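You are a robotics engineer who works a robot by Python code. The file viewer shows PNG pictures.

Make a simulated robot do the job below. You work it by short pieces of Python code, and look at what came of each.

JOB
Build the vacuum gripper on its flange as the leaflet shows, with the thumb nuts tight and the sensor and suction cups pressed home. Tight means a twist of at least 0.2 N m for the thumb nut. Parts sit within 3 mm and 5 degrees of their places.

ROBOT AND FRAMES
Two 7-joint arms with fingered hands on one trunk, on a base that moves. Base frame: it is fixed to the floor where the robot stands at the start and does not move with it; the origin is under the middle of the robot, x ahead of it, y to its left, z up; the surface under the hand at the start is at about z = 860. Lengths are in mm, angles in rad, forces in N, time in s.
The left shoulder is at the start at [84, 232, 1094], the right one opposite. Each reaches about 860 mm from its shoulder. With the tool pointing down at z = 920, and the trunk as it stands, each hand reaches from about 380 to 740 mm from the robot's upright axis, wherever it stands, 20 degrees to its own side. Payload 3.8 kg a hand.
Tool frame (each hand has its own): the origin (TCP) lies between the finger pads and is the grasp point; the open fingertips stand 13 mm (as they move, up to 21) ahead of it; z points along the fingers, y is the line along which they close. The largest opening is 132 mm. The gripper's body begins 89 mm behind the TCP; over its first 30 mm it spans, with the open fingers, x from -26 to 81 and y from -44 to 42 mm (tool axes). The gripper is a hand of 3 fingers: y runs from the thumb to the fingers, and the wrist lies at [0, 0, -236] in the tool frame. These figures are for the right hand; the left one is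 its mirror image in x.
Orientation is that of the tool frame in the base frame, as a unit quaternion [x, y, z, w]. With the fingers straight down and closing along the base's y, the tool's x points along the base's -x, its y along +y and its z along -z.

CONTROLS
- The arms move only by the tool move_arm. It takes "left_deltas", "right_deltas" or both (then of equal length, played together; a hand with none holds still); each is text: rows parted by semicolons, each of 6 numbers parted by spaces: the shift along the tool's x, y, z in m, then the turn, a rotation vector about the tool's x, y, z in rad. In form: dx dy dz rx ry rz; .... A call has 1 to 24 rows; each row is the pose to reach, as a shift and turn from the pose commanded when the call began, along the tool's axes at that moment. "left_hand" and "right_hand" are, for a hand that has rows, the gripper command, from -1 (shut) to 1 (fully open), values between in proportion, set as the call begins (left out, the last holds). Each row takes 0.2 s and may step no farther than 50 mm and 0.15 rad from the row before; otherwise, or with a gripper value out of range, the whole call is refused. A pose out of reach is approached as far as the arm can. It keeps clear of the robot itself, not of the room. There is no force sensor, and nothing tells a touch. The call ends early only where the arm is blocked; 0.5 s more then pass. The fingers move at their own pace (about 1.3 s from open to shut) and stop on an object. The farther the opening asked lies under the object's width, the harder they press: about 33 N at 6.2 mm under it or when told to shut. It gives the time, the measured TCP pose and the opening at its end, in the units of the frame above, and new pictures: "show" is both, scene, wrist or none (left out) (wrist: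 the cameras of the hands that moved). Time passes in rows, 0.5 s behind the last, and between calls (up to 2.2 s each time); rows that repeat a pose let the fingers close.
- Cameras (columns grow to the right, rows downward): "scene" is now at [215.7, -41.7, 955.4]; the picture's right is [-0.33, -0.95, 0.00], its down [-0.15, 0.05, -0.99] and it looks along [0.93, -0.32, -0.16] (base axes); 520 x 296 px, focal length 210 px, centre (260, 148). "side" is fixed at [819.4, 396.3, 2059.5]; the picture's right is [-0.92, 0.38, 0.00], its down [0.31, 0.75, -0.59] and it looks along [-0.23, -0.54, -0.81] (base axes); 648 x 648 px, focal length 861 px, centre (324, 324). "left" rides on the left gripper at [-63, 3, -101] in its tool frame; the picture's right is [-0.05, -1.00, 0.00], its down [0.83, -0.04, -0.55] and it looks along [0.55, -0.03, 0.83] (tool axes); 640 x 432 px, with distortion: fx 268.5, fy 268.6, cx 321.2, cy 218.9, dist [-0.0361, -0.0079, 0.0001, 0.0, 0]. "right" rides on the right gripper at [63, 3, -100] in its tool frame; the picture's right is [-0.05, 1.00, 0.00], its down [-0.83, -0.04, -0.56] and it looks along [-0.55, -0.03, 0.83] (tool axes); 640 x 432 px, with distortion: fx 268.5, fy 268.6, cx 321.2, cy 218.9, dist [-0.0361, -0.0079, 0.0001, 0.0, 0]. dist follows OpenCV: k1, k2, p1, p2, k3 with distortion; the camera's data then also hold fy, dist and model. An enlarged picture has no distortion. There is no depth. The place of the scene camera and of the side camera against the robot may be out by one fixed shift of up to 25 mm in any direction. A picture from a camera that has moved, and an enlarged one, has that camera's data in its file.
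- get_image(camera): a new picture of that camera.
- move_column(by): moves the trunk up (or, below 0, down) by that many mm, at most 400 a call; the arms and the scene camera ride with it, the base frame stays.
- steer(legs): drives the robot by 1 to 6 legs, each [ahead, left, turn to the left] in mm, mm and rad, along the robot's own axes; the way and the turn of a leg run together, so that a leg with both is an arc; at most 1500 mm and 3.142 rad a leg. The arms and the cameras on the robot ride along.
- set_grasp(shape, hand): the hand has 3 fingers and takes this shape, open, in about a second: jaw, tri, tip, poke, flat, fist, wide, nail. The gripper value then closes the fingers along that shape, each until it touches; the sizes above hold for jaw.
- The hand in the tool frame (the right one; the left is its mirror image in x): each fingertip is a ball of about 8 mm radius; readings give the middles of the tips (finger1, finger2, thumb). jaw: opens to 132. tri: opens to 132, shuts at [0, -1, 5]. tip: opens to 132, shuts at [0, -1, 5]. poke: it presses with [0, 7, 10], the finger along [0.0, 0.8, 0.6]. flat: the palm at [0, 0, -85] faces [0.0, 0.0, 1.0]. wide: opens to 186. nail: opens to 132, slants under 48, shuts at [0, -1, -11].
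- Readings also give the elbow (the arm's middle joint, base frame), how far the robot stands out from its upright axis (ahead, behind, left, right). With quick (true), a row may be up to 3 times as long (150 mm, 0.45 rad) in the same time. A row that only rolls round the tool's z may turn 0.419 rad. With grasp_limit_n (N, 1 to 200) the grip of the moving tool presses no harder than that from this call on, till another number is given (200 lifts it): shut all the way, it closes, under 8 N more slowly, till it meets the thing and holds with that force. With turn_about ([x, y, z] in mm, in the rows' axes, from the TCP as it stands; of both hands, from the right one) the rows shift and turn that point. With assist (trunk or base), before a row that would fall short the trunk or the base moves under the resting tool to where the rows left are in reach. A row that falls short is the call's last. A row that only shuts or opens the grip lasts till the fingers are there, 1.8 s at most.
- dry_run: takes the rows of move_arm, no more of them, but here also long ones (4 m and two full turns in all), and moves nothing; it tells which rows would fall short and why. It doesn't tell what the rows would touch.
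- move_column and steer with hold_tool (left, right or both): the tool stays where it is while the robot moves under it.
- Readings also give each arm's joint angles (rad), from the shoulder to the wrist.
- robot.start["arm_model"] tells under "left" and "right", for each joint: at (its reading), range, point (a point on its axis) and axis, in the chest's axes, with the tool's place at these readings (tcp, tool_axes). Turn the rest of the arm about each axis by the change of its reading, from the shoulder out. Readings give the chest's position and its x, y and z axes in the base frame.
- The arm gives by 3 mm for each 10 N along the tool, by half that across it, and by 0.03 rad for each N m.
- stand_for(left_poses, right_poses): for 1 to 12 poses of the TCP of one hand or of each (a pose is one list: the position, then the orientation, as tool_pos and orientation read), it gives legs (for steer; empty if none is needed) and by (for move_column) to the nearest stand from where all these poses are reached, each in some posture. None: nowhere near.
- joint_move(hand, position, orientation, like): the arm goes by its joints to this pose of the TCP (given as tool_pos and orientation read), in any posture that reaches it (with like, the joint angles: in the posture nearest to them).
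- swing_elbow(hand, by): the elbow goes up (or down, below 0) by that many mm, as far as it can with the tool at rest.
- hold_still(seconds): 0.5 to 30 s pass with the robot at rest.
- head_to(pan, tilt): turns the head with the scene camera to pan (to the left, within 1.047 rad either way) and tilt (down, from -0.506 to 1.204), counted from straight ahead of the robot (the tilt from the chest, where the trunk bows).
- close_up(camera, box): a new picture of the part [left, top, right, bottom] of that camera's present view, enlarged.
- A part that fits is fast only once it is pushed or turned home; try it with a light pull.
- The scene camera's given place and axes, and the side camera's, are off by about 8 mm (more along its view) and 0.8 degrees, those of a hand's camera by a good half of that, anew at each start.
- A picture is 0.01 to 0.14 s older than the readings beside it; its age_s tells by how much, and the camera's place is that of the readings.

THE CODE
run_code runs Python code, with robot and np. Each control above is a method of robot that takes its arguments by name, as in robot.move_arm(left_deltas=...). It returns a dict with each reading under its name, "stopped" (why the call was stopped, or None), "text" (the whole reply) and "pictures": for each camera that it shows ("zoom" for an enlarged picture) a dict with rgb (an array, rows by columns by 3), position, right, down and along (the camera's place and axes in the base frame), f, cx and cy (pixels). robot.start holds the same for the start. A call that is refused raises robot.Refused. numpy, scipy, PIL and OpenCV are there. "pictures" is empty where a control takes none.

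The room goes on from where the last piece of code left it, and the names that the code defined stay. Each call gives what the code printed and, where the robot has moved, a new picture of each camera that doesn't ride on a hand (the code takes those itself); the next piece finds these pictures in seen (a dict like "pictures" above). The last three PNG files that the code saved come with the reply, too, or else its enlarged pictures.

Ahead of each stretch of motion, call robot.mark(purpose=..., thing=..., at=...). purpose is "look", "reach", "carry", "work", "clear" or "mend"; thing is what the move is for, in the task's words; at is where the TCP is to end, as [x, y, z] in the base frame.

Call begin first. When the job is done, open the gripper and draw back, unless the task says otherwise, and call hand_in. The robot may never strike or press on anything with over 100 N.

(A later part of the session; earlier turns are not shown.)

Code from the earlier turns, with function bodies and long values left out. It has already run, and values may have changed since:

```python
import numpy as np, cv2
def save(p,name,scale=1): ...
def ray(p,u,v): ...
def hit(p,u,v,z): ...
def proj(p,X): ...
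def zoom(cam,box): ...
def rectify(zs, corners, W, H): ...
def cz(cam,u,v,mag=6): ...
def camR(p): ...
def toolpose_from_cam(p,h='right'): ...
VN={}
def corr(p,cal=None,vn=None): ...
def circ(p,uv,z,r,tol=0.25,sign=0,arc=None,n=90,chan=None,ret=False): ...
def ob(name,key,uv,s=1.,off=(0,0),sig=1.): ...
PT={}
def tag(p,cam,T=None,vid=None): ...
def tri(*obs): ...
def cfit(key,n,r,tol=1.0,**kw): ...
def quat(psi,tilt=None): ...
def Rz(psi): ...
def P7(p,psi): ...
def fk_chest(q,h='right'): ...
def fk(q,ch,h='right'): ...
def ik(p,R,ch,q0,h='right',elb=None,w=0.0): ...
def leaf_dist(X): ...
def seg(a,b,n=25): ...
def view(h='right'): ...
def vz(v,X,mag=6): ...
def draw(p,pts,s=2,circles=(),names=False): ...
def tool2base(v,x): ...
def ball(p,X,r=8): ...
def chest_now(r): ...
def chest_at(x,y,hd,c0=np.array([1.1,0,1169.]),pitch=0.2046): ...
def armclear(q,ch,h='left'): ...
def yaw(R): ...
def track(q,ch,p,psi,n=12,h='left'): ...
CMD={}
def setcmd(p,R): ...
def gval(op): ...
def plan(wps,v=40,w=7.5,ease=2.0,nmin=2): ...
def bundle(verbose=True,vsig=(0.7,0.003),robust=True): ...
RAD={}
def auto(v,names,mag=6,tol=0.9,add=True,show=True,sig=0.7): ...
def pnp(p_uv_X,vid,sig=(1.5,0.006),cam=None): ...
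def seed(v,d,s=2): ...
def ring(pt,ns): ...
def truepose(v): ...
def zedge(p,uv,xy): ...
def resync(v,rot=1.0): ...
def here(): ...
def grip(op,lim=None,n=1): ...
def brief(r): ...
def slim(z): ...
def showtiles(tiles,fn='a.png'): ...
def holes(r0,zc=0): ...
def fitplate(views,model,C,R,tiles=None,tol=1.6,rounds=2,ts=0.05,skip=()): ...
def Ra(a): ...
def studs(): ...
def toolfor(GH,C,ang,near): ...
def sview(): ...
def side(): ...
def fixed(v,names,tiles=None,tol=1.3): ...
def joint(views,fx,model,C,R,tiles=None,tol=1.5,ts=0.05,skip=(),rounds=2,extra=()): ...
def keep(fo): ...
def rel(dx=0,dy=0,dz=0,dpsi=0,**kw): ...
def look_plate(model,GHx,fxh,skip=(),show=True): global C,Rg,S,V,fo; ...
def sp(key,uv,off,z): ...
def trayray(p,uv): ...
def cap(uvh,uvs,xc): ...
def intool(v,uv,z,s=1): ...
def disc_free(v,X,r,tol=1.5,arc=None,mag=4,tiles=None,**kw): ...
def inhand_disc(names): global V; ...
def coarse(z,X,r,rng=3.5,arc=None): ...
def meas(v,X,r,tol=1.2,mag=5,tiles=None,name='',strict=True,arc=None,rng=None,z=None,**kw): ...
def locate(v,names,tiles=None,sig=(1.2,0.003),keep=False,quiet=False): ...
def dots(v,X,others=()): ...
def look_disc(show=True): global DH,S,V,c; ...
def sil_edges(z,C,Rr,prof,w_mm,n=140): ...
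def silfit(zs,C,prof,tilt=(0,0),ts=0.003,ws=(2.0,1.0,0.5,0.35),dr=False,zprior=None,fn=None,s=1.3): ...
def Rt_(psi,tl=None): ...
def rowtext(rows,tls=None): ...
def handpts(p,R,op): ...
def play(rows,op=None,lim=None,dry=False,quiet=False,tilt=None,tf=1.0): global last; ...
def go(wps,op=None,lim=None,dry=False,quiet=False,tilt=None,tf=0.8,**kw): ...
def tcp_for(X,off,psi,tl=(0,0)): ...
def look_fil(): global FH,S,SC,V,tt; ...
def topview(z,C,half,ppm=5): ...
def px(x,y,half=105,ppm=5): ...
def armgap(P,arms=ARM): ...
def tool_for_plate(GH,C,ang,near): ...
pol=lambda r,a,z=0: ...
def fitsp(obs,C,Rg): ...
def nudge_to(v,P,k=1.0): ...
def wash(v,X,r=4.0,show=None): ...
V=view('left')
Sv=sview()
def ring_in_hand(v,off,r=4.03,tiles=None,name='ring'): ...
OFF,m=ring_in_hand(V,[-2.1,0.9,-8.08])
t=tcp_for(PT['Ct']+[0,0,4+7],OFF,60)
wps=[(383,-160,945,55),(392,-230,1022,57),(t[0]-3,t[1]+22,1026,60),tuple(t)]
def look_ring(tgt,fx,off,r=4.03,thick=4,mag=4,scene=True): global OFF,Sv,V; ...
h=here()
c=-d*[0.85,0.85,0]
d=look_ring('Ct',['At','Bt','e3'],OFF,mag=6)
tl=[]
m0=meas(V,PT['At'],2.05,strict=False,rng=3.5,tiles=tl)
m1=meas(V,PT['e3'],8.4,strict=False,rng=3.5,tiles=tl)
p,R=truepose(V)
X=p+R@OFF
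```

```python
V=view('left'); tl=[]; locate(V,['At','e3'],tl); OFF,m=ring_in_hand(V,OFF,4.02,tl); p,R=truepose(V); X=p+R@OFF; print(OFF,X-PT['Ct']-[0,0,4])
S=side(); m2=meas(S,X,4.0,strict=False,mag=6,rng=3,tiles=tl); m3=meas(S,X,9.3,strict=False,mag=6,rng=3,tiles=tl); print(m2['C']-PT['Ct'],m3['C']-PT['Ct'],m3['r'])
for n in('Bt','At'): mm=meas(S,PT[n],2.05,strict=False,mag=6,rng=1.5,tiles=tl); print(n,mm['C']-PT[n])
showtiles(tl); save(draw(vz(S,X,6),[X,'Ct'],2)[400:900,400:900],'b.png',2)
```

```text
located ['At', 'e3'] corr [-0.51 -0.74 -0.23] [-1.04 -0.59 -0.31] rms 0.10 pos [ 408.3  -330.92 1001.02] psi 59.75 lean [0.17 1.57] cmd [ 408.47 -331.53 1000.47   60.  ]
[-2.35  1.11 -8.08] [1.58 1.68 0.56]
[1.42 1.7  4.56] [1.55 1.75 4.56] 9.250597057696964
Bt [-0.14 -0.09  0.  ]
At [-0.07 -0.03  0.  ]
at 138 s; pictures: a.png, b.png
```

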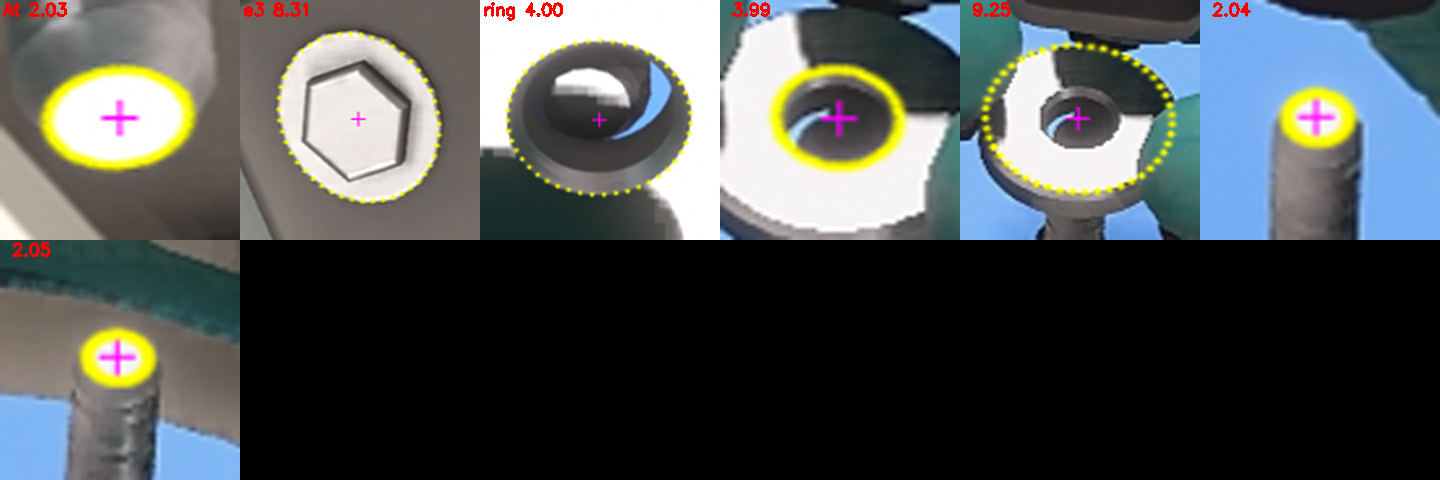

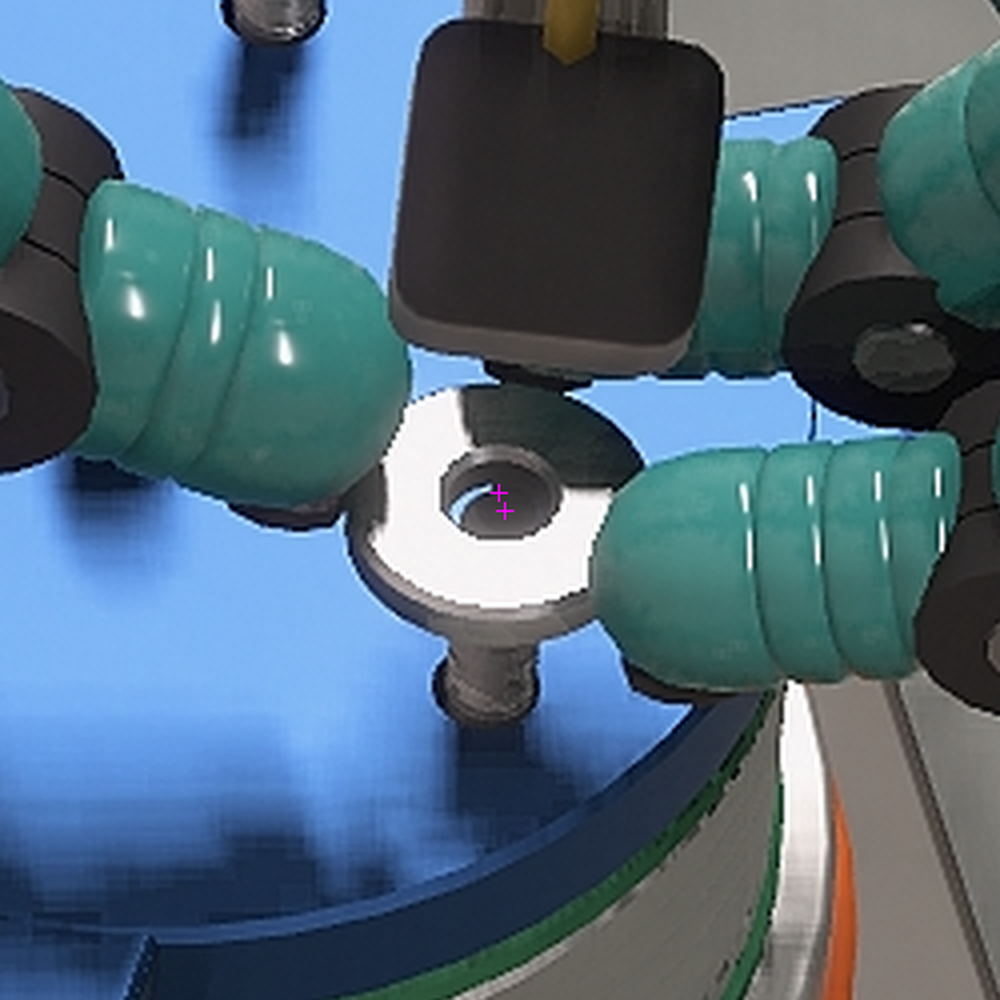

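```python
h=here(); c=np.array([-1.35,-1.45,0,0])
play([h+c*0.6,h+c,h+c+[0,0,-0.4,0],h+c+[0,0,-1.4,0]])
d=look_ring('Ct',['At','e3'],OFF,r=4.01,mag=6)
```

```text
t 138.7 pos [405.5, -332.6, 1000.9] cmd [ 407.1 -333.   999.1] psi 59.8/60.0 lean [-1.  2.] open 5.2 tips [[-12.1, 14.3, -10.2], [12.0, 3.5, -12.9], [-0.2, -15.0, -10.9]]
   q [ 1.62  1.34 -1.21  2.21 -1.38  1.53  1.12] elbow [400.3, -33.8, 1245.4] leaf 210  
located ['At', 'e3'] corr [ 0.3  -1.02 -0.15] [-1.06 -0.84 -0.21] rms 0.11 pos [ 407.16 -331.71  999.74] psi 59.73 lean [1.1  2.25] cmd [ 407.12 -332.98  999.07   60.  ]
in hand [-2.34  1.11 -8.08] r 4.01 res 0.03 | bottom centre minus target [ 0.43  0.87 -0.72]
at 139 s; pictures: scene, side, b.png, a.png
```

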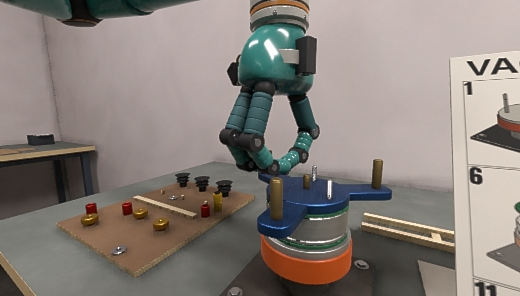

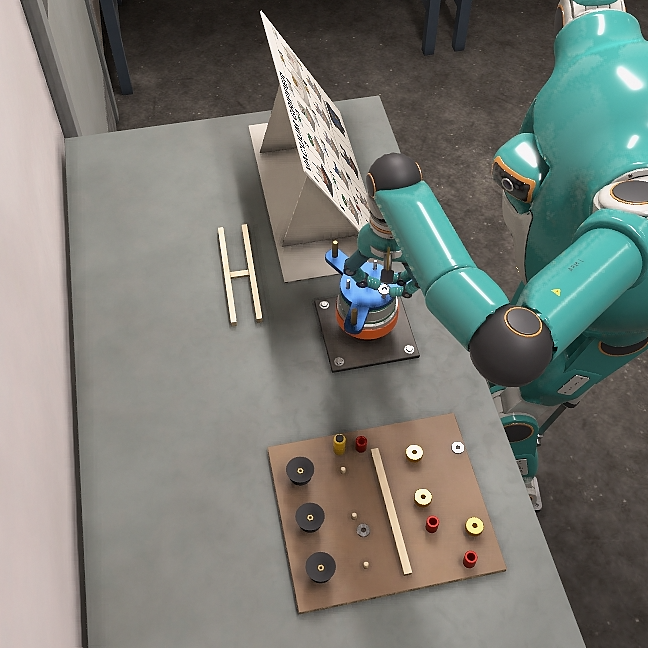

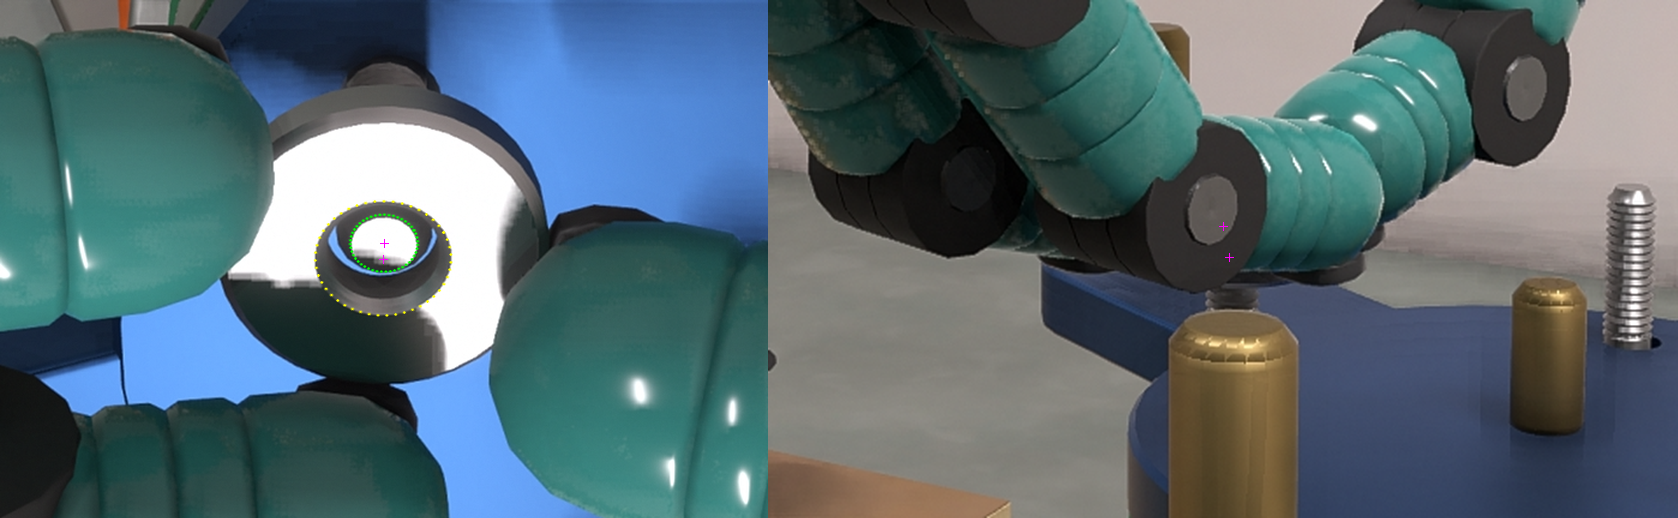

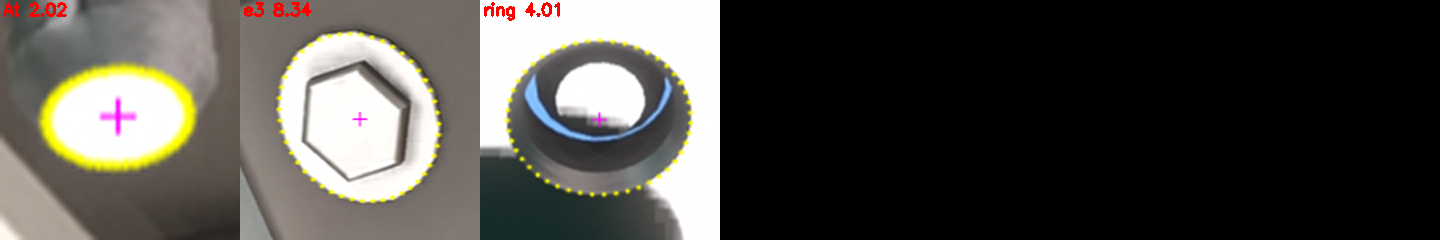

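```python
h=here(); c=np.array([-0.3,-0.6,0,0])
play([h+c+[0,0,-0.5,0],h+c+[0,0,-2,0],h+c+[0,0,-4,0],h+c+[0,0,-5,0]])
d=look_ring('Ct',['At','e3'],OFF,r=4.01,mag=6)
```

```text
t 139.8 pos [407.0, -334.1, 995.2] cmd [ 406.8 -333.6  994.1] psi 59.8/60.0 lean [-2.  3.] open 5.5 tips [[-11.2, 15.3, -10.0], [12.2, 3.8, -11.2], [0.7, -15.4, -12.2]]
   q [ 1.61  1.33 -1.22  2.2  -1.39  1.52  1.12] elbow [401.1, -35.7, 1238.2] leaf 207  
located ['At', 'e3'] corr [-0.04  0.68  0.17] [ 0.35 -0.72 -0.67] rms 0.08 pos [ 407.64 -332.32  993.97] psi 59.67 lean [-0.51  2.5 ] cmd [ 406.82 -333.58  994.07   60.  ]
in hand [-2.16  1.29 -8.08] r 4.02 res 0.03 | bottom centre minus target [ 0.67  0.2  -6.49]
at 140 s; pictures: scene, side, b.png, a.png
```

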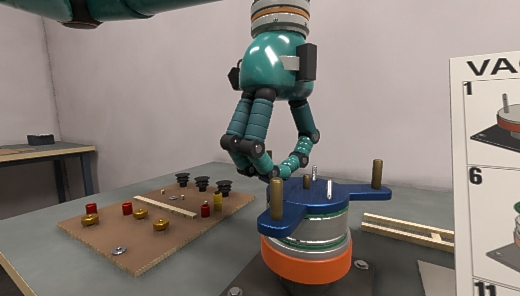

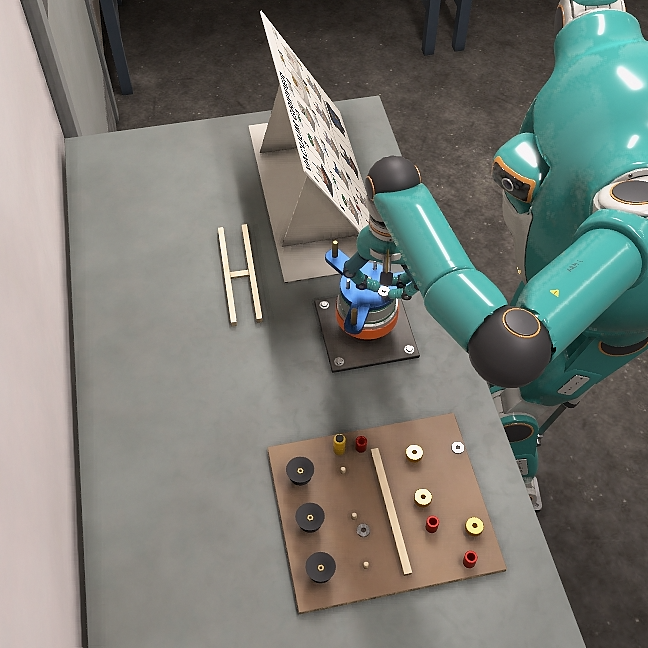

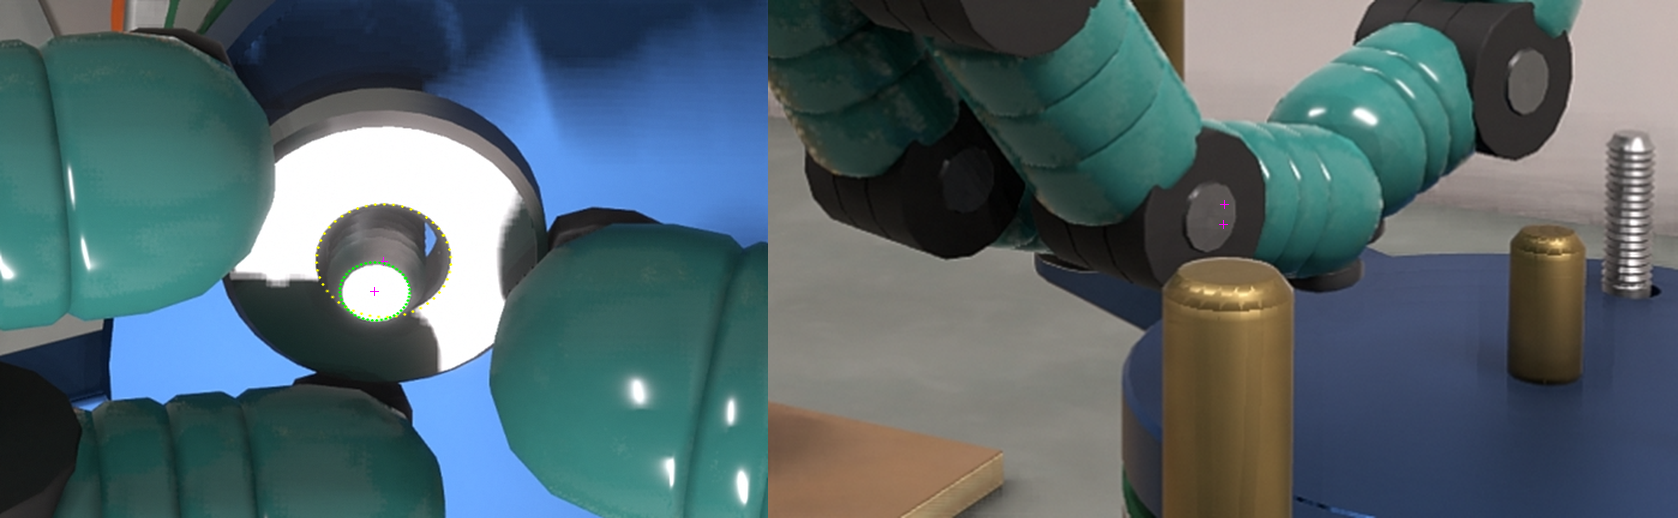

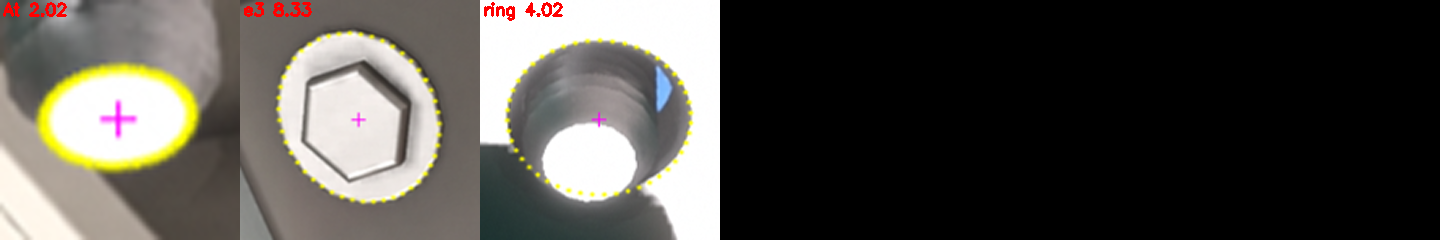

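```python
robot.mark(purpose='clear',thing='washer',at=[405,-320,1025])
h=here()
play([h,h+[0,0,1,0],h+[0,0,6,0]],op=24)
V=view('left'); Sv=sview(); S=side(); locate(V,['At','Ct','e3'])
save(vz(Sv,truepose(V)[0]+[0,0,25],2.5),'a.png',2.5); save(vz(S,truepose(V)[0]+[0,0,15],6),'b.png',1.5)
```

```text
t 141.6 pos [406.5, -333.2, 1002.4] cmd [ 406.8 -333.6 1000.1] psi 59.8/60.0 lean [-1.  2.] open 24.2 tips [[-12.4, 20.0, -10.2], [11.6, 19.4, -11.3], [-0.5, -20.8, -12.5]]
   q [ 1.62  1.33 -1.21  2.2  -1.38  1.54  1.12] elbow [399.1, -30.9, 1243.5] leaf 210  
located ['At', 'Ct', 'e3'] corr [0.01 0.13 0.1 ] [-0.4  -0.89 -2.01] rms 0.14 pos [ 407.28 -332.09 1001.16] psi 59.72 lean [0.36 0.18] cmd [ 406.82 -333.58 1000.07   60.  ]
at 142 s; pictures: scene, side, a.png, b.png
```

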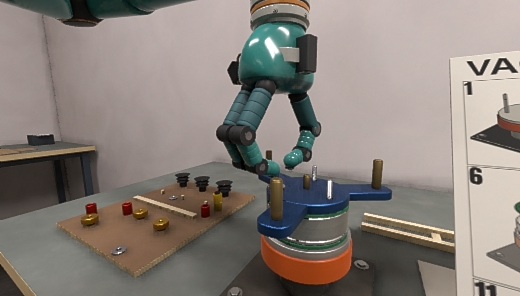

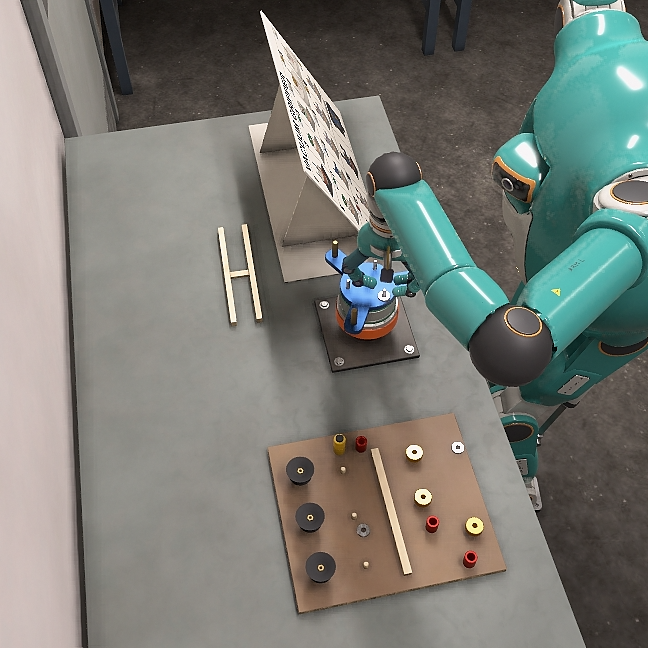

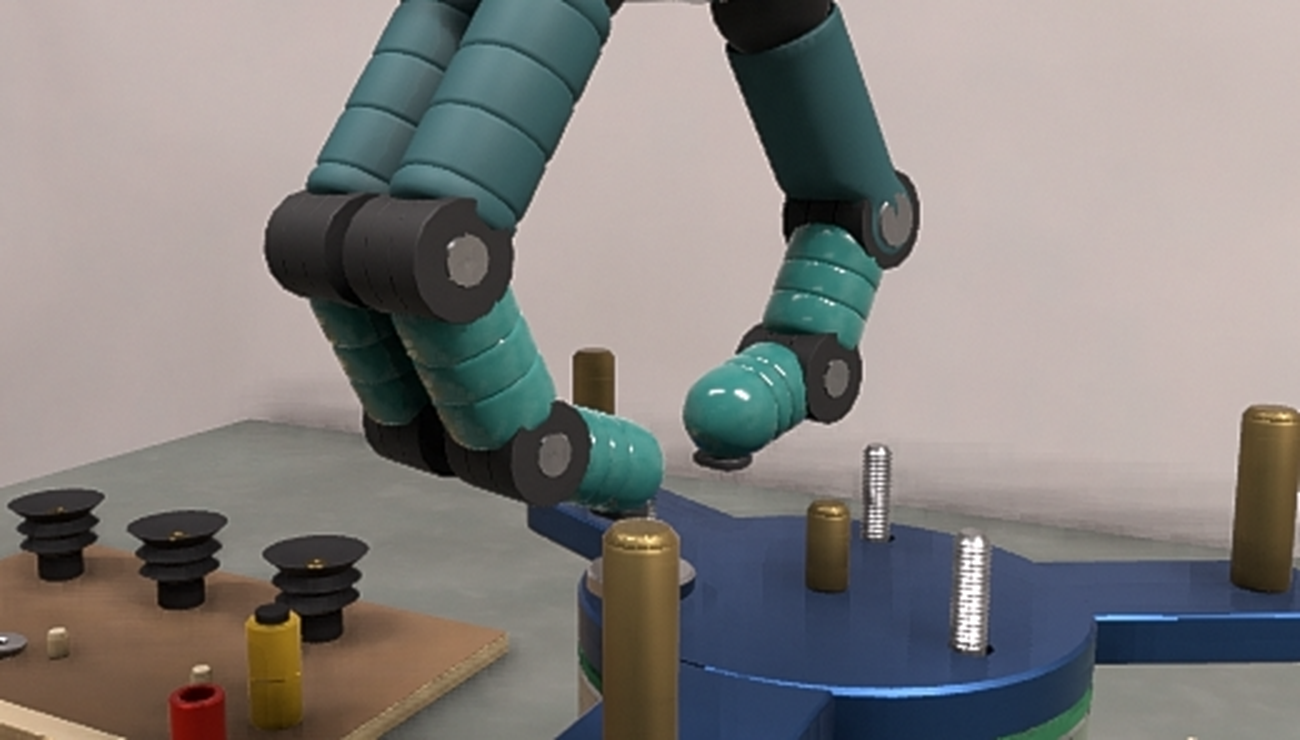

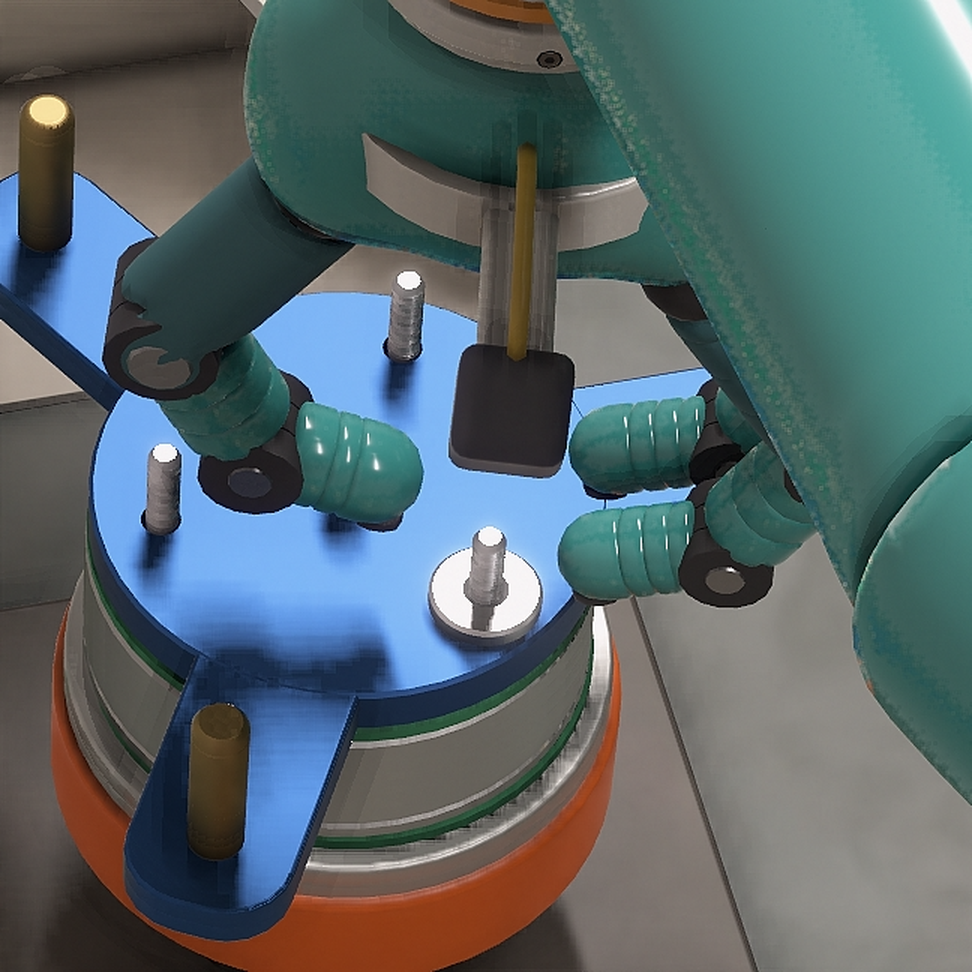

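```python
def on_x(v,uv,s,x):
    o,d_=ray(corr(v),*((np.array(uv)+0.5)/s)); P,R=truepose(V); o=R.T@(o-P); d_=R.T@d_; return (o+d_*(x-o[0])/d_[0]).round(1)
za=vz(Sv,truepose(V)[0]+[0,0,25],2.5); zb=vz(S,truepose(V)[0]+[0,0,15],6)
print('finger DIP',on_x(za,(553,455),2.5,21),on_x(zb,(724,580),1.5,-21),'PIP',on_x(za,(466,260),2.5,22.5))
print('thumb DIP',on_x(za,(835,378),2.5,10),on_x(zb,(249,482),1.5,-10),'PIP',on_x(za,(893,216),2.5,11),on_x(zb,(158,367),1.5,-11))
w=PT['w2']; PS=-11
robot.mark(purpose='reach',thing='washer',at=[382,-99,866])
want=w-Rz(PS)@np.array([0,1.5,0])
def tail(t,dz=(9,4,1.3,0),d0=(0,0)): return [np.r_[t[0],t[1],t[2]+z,t[3]] for z in dz]
def reach(wps,dz=(9,4,1.3,0),**kw):
    """flowing path whose last millimetres are slow, so that the arm has settled at its end"""
    pk={k:kw.pop(k) for k in('v','w','ease') if k in kw}
    t=np.array(wps[-1],float); rows=plan(list(wps[:-1])+[t+[0,0,dz[0]+9,0]],**pk)
    return play(np.vstack([rows[:-1],tail(t,(dz[0]+9,)+tuple(dz))]),**kw)
reach([(405,-322,1028,56),(395,-230,1015,32),(385,-135,950,5),(want[0],want[1]-1,874.5,PS)],op=23)
V=view('left'); Sv=sview(); tl=[]; locate(V,['w2','n1','n2','n3','sl1','sl2'],tl)
p,R=truepose(V); print('washer in tool',R.T@(w-p))
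save(draw(vz(V,p+[0,0,2],3),[p+R@np.array([0,0,-4]),'w2'],1.5),'a.png'); showtiles(tl,'b.png')
```

```text
finger DIP [ 21.   41.7 -20.2] [-21.   41.9 -22.9] PIP [ 22.5  58.6 -50.5]
thumb DIP [ 10.  -41.3 -19.8] [-10.  -40.1 -21.8] PIP [ 11.  -57.4 -50.7] [-11.  -56.2 -51.3]
t 145.3 pos [380.9, -98.5, 875.1] cmd [381.9 -99.3 874.5] psi -11.0/-11.0 lean [-0. -2.] open 23.1 tips [[-12.0, 18.8, -9.7], [11.5, 18.8, -10.7], [-0.5, -20.8, -12.5]]
   q [ 1.08  2.02 -1.41  2.39 -1.64  0.96 -0.67] elbow [238.6, 101.5, 1284.3] leaf 402  
located ['w2', 'n1'] corr [ 0.63 -0.83  0.49] [ 0.21  0.03 -1.16] rms 0.06 pos [382.48 -98.7  874.02] psi -11.02 lean [ 2.19 -2.22] cmd [381.93 -99.34 874.5  -11.  ]
washer in tool [ 0.61  1.74 -0.02]
at 145 s; pictures: scene, side, a.png, b.png
```

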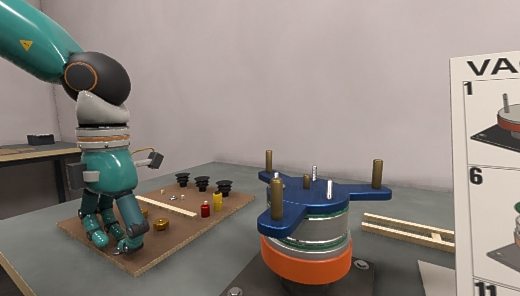

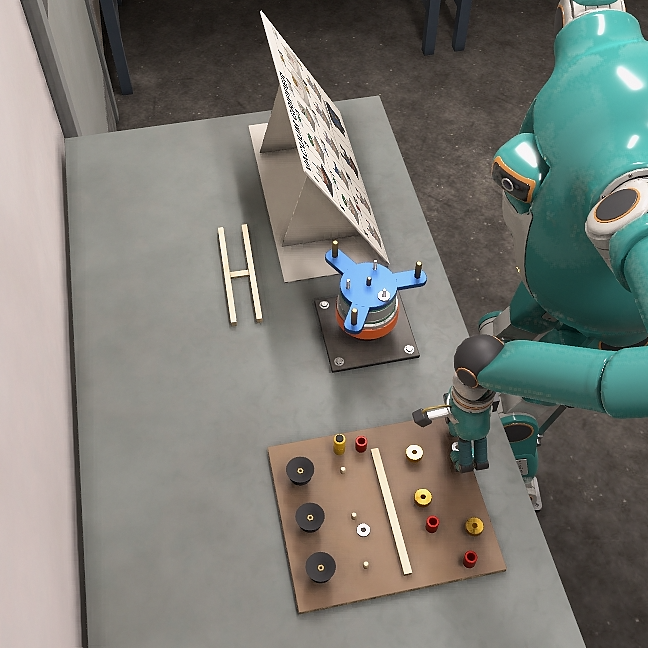

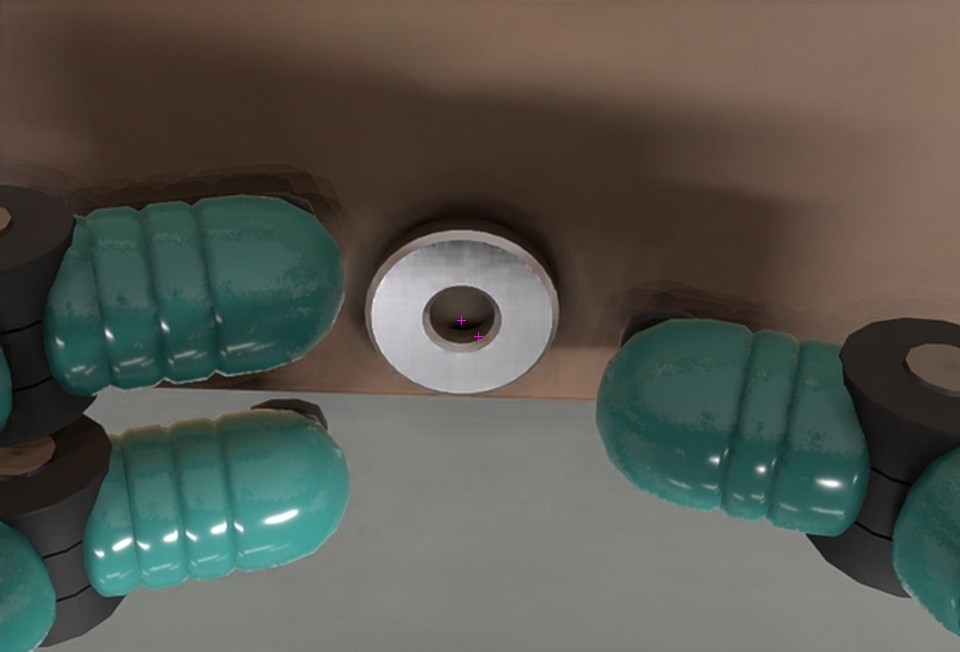

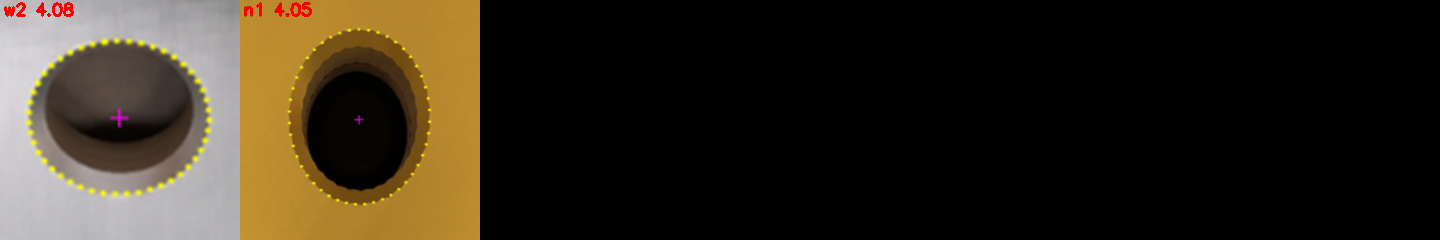

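```python
def pick_washer(w,V,y=1.5,x=0.0):
    want=w-Rz(CMD['psi'])@np.array([x,y,0]); want[2]=866.0
    t=nudge_to(V,want); h=here()
    play([np.r_[t[:2],h[2]-2,t[3]],np.r_[t[:2],t[2]+2,t[3]],t],quiet=True)
    play([t]*6,op=0,lim=5)
    V2=view('left'); o,m=ring_in_hand(V2,[0,1.5,-8.08]); print('in hand',o,m['r'])
    save(draw(vz(V2,truepose(V2)[0]+[0,0,6],3),[m['C']],1.5),'a.png'); return o
OFF=pick_washer(w,V)
```

```text
t 148.1 pos [380.0, -98.0, 867.4] cmd [381.4 -99.  866.5] psi -11.0/-11.0 lean [-0. -2.] open 10.1 tips [[-11.8, 12.3, -10.2], [12.5, 11.7, -10.7], [0.6, -15.1, -11.9]]
   q [ 1.06  2.   -1.42  2.38 -1.67  0.95 -0.66] elbow [247.2, 101.6, 1281.3] leaf 401  
in hand [ 1.2   0.48 -8.08] 4.070369942131302
at 148 s; pictures: scene, side, a.png
```

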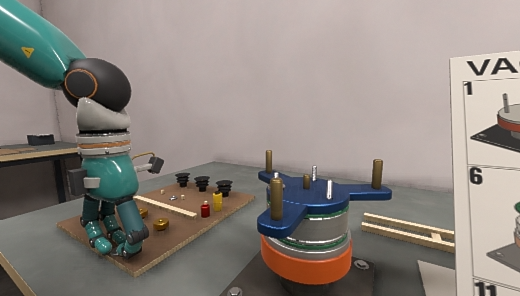

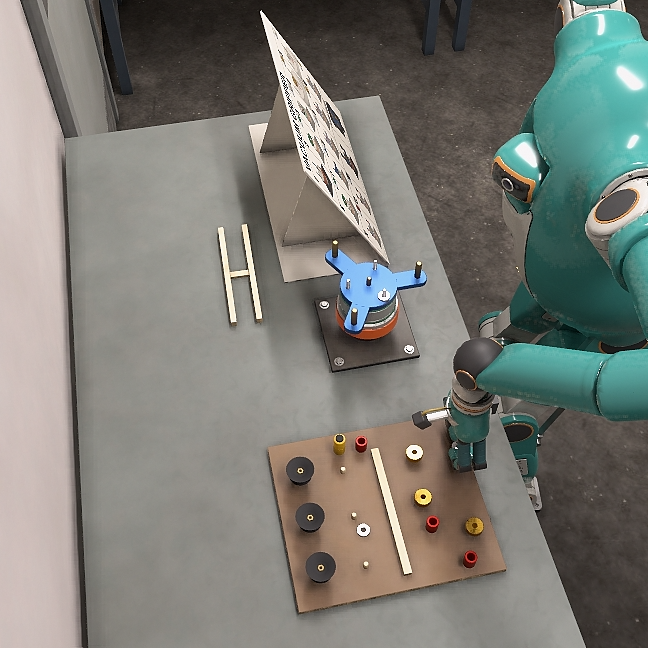

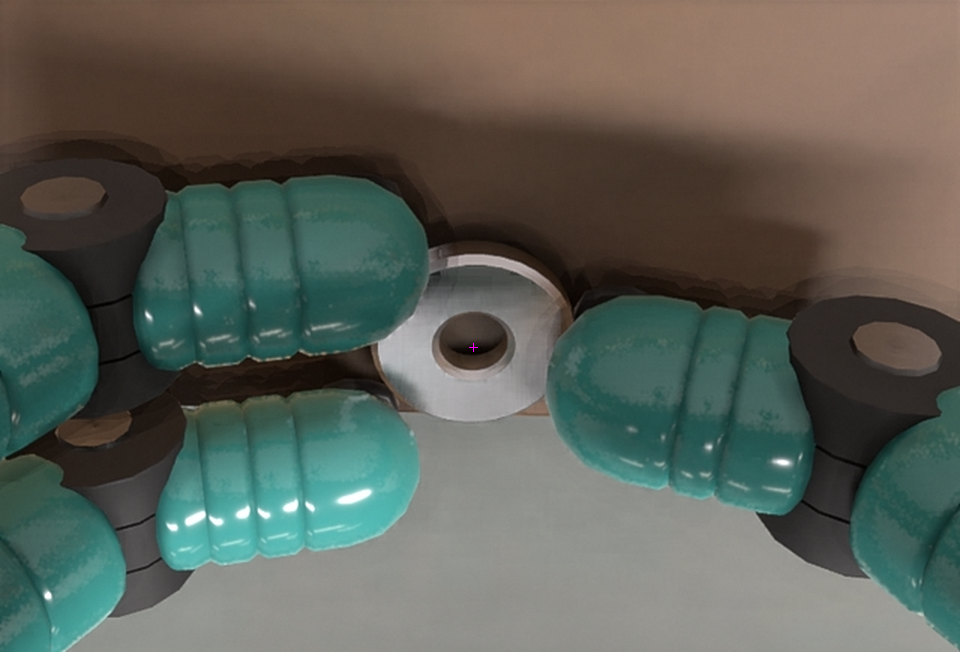

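```python
robot.mark(purpose='carry',thing='washer',at=[396,-388,995])
def ring_in_hand(v,off,r=4.05,tiles=None,name='ring',k=0.6):
    p,R=truepose(v); m=meas(v,p+R@np.array(off,float),r,strict=False,mag=6,rng=2.5,tiles=tiles,name=name)
    o=corr(v)['position']; X=o+(m['C']-o)*(1+k*np.clip(r/m['r']-1,-0.02,0.02))
    return R.T@(X-p),m
V=view('left'); OFF,m=ring_in_hand(V,OFF); print(OFF)
h=here(); t=tcp_for(PT['At']+[0,0,4+4.5],OFF,14)+[-0.3,-1,-0.5,0]
first=[h+[0,0,z,0] for z in(0.8,3,9,20)]
c0=CMD['p'].copy(); CMD['p']=first[-1][:3].copy()
rows=plan([(384,-125,945,-8),(390,-225,1018,2),(394,-345,1030,12),t+[0,0,17,0]],ease=1.5); CMD['p']=c0
play(np.vstack([first,rows,tail(t,(9,4,1.3,0))]))
d=look_ring('At',['Bt','Ct','P0','e1','e2','Pb','Pc'],OFF,r=4.05,mag=6)
```

```text
[ 0.99  0.47 -8.37]
t 152.2 pos [396.3, -390.0, 1005.6] cmd [ 396.7 -389.1 1004.2] psi 14.0/14.0 lean [-6. -3.] open 9.0 tips [[-11.5, 11.0, -9.1], [12.5, 11.7, -10.7], [0.7, -16.1, -11.3]]
   q [ 1.68  1.15 -1.22  2.12 -1.39  1.56  0.43] elbow [424.0, -93.3, 1242.4] leaf 176  
located ['Bt', 'Ct', 'e1', 'Pb'] corr [ 0.17  0.04 -0.72] [-0.03 -1.59 -2.15] rms 1.14 pos [ 397.06 -389.73 1004.17] psi 13.80 lean [-3.61 -0.03] cmd [ 396.73 -389.09 1004.18   14.  ]
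in hand [ 0.92  0.34 -7.65] r 4.00 res 0.06 | bottom centre minus target [ 0.16 -1.75  3.27]
at 152 s; pictures: scene, side, b.png, a.png
```

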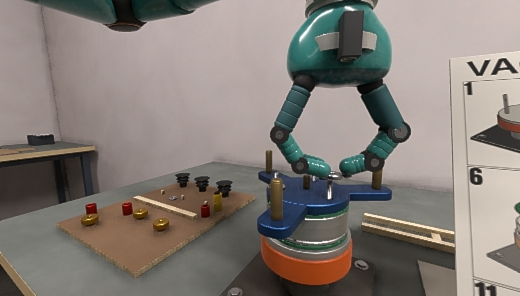

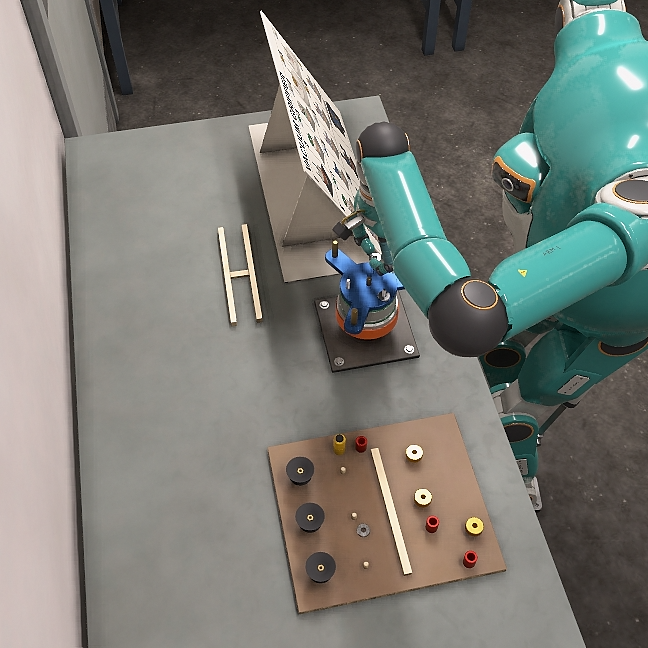

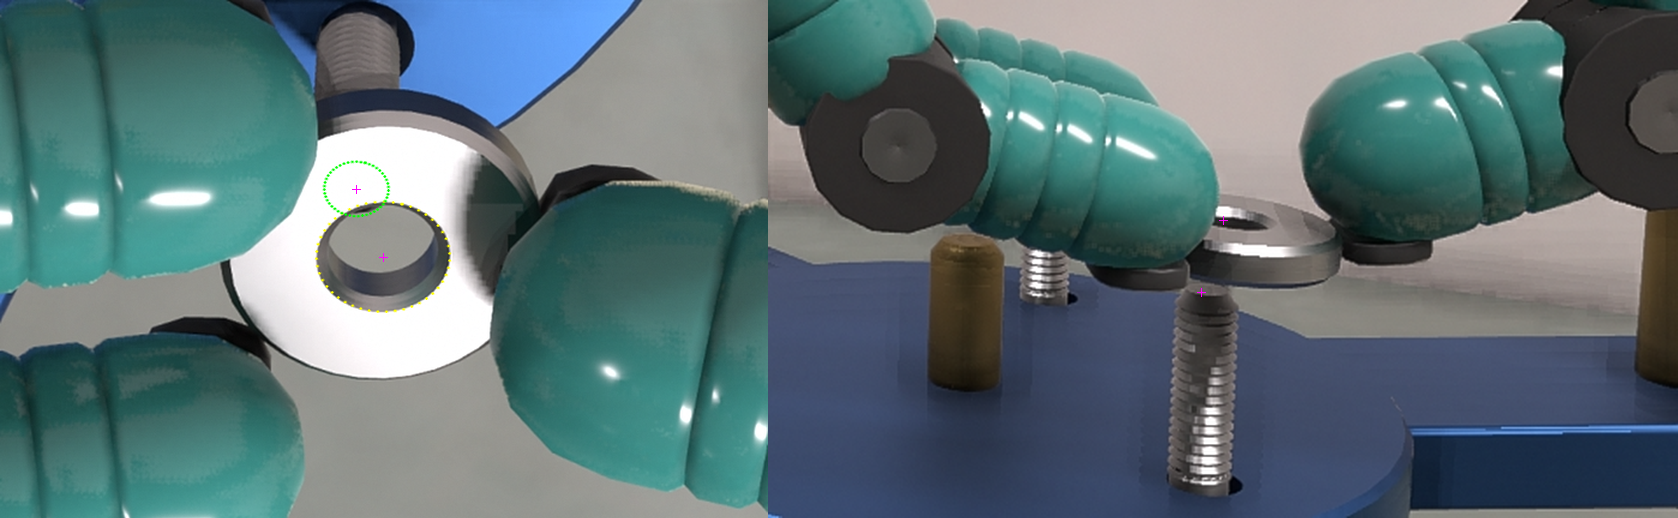

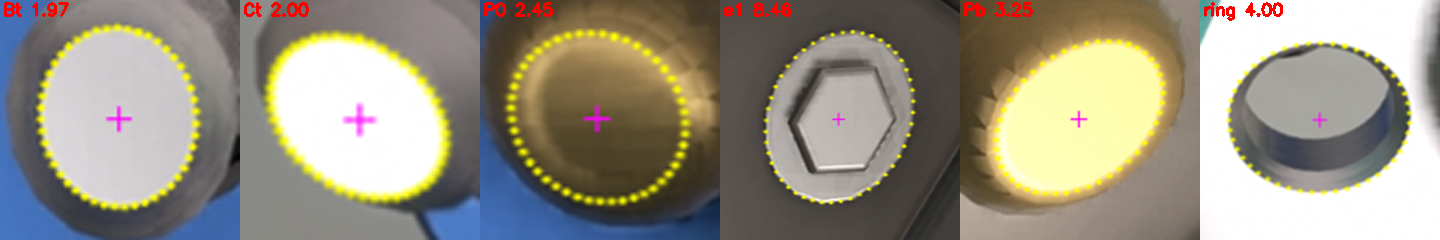

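```python
d=look_ring('At',['Bt','Ct','e1'],OFF,r=4.03,mag=6)
h=here(); c=np.r_[-d[:2]*0.9,0,0]
play([h+c*0.7+[0,0,-0.5,0],h+c+[0,0,-1.5,0],h+c+[0,0,-2.5,0],h+c+[0,0,-d[2]-0.3,0]])
d=look_ring('At',['Bt','Ct','e1'],OFF,r=4.03,mag=6)
```

```text
located ['Bt', 'Ct', 'e1'] corr [ 0.31 -0.08 -0.28] [-1.19 -0.71 -0.92] rms 0.09 pos [ 397.2  -389.86 1004.61] psi 13.87 lean [-4.49 -1.19] cmd [ 396.73 -389.09 1004.18   14.  ]
in hand [ 0.88  0.35 -7.74] r 4.04 res 0.05 | bottom centre minus target [ 0.35 -1.85  3.81]
t 153.5 pos [394.3, -387.8, 1001.2] cmd [ 396.4 -387.4 1000.1] psi 14.0/14.0 lean [-6. -3.] open 8.8 tips [[-11.5, 11.0, -9.1], [12.5, 11.7, -10.7], [0.7, -16.1, -11.3]]
   q [ 1.67  1.15 -1.22  2.13 -1.4   1.55  0.43] elbow [421.9, -90.7, 1239.9] leaf 174  
located ['Bt', 'Ct', 'e1'] corr [ 0.86 -0.03 -0.16] [ 0.96  0.15 -2.06] rms 0.12 pos [ 395.81 -388.19 1000.31] psi 13.92 lean [-4.16 -1.74] cmd [ 396.41 -387.43 1000.07   14.  ]
in hand [ 1.1   0.14 -7.53] r 4.02 res 0.06 | bottom centre minus target [-1.2  -0.43 -0.71]
at 153 s; pictures: scene, side, b.png, a.png
```

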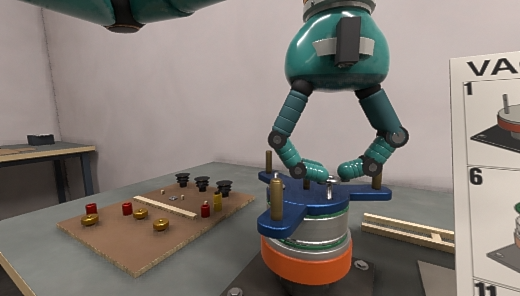

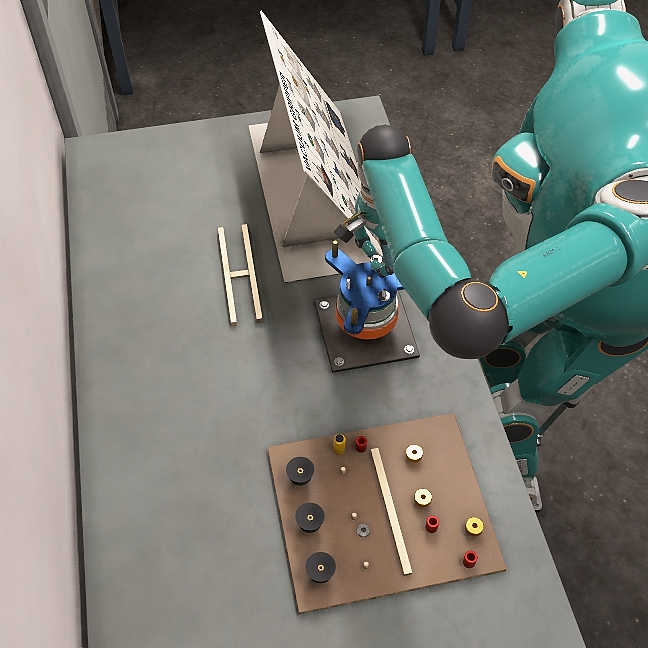

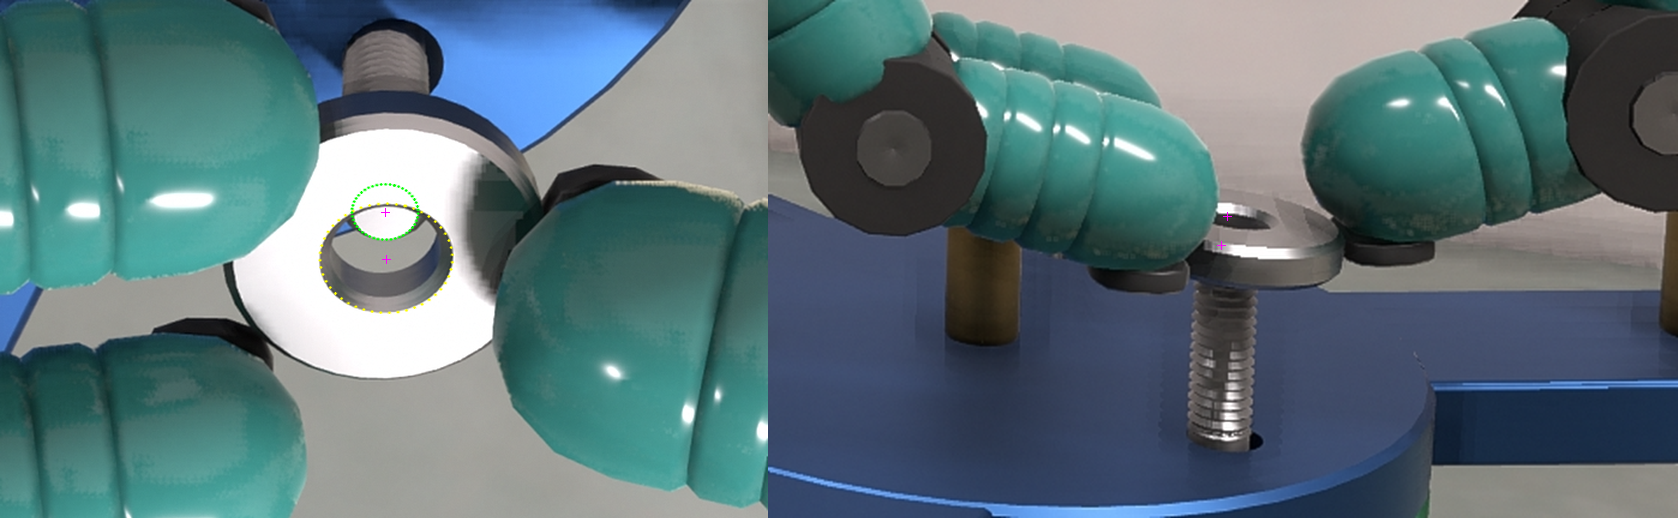

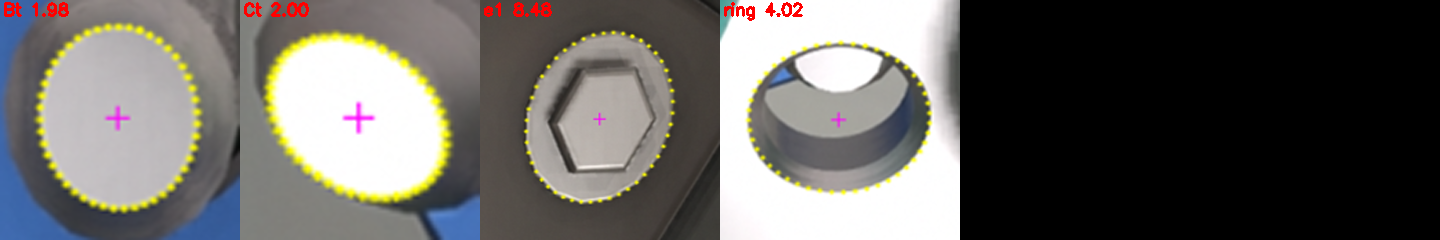

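```python
h=here(); c=np.array([1.25,0.35,0,0])
play([h+c*0.6,h+c,h+c+[0,0,-1,0],h+c+[0,0,-2.5,0],h+c+[0,0,-4.5,0],h+c+[0,0,-5.5,0]])
d=look_ring('At',['Bt','Ct','e1'],OFF,r=4.03,mag=6)
```

```text
t 155.2 pos [394.8, -387.7, 995.9] cmd [ 397.7 -387.1  994.6] psi 14.0/14.0 lean [-6. -1.] open 9.1 tips [[-11.5, 11.0, -9.1], [12.5, 11.7, -10.7], [-0.7, -16.1, -12.0]]
   q [ 1.66  1.15 -1.22  2.13 -1.41  1.55  0.43] elbow [424.4, -90.8, 1230.2] leaf 171  
located ['Bt', 'Ct', 'e1'] corr [-1.09  0.73 -0.43] [-0.06  0.56  0.38] rms 0.04 pos [ 397.26 -387.16  994.82] psi 13.88 lean [-4.85 -0.99] cmd [ 397.66 -387.08  994.57   14.  ]
in hand [ 0.6   0.14 -8.38] r 4.09 res 0.05 | bottom centre minus target [ 0.74  0.71 -5.34]
at 155 s; pictures: scene, side, b.png, a.png
```

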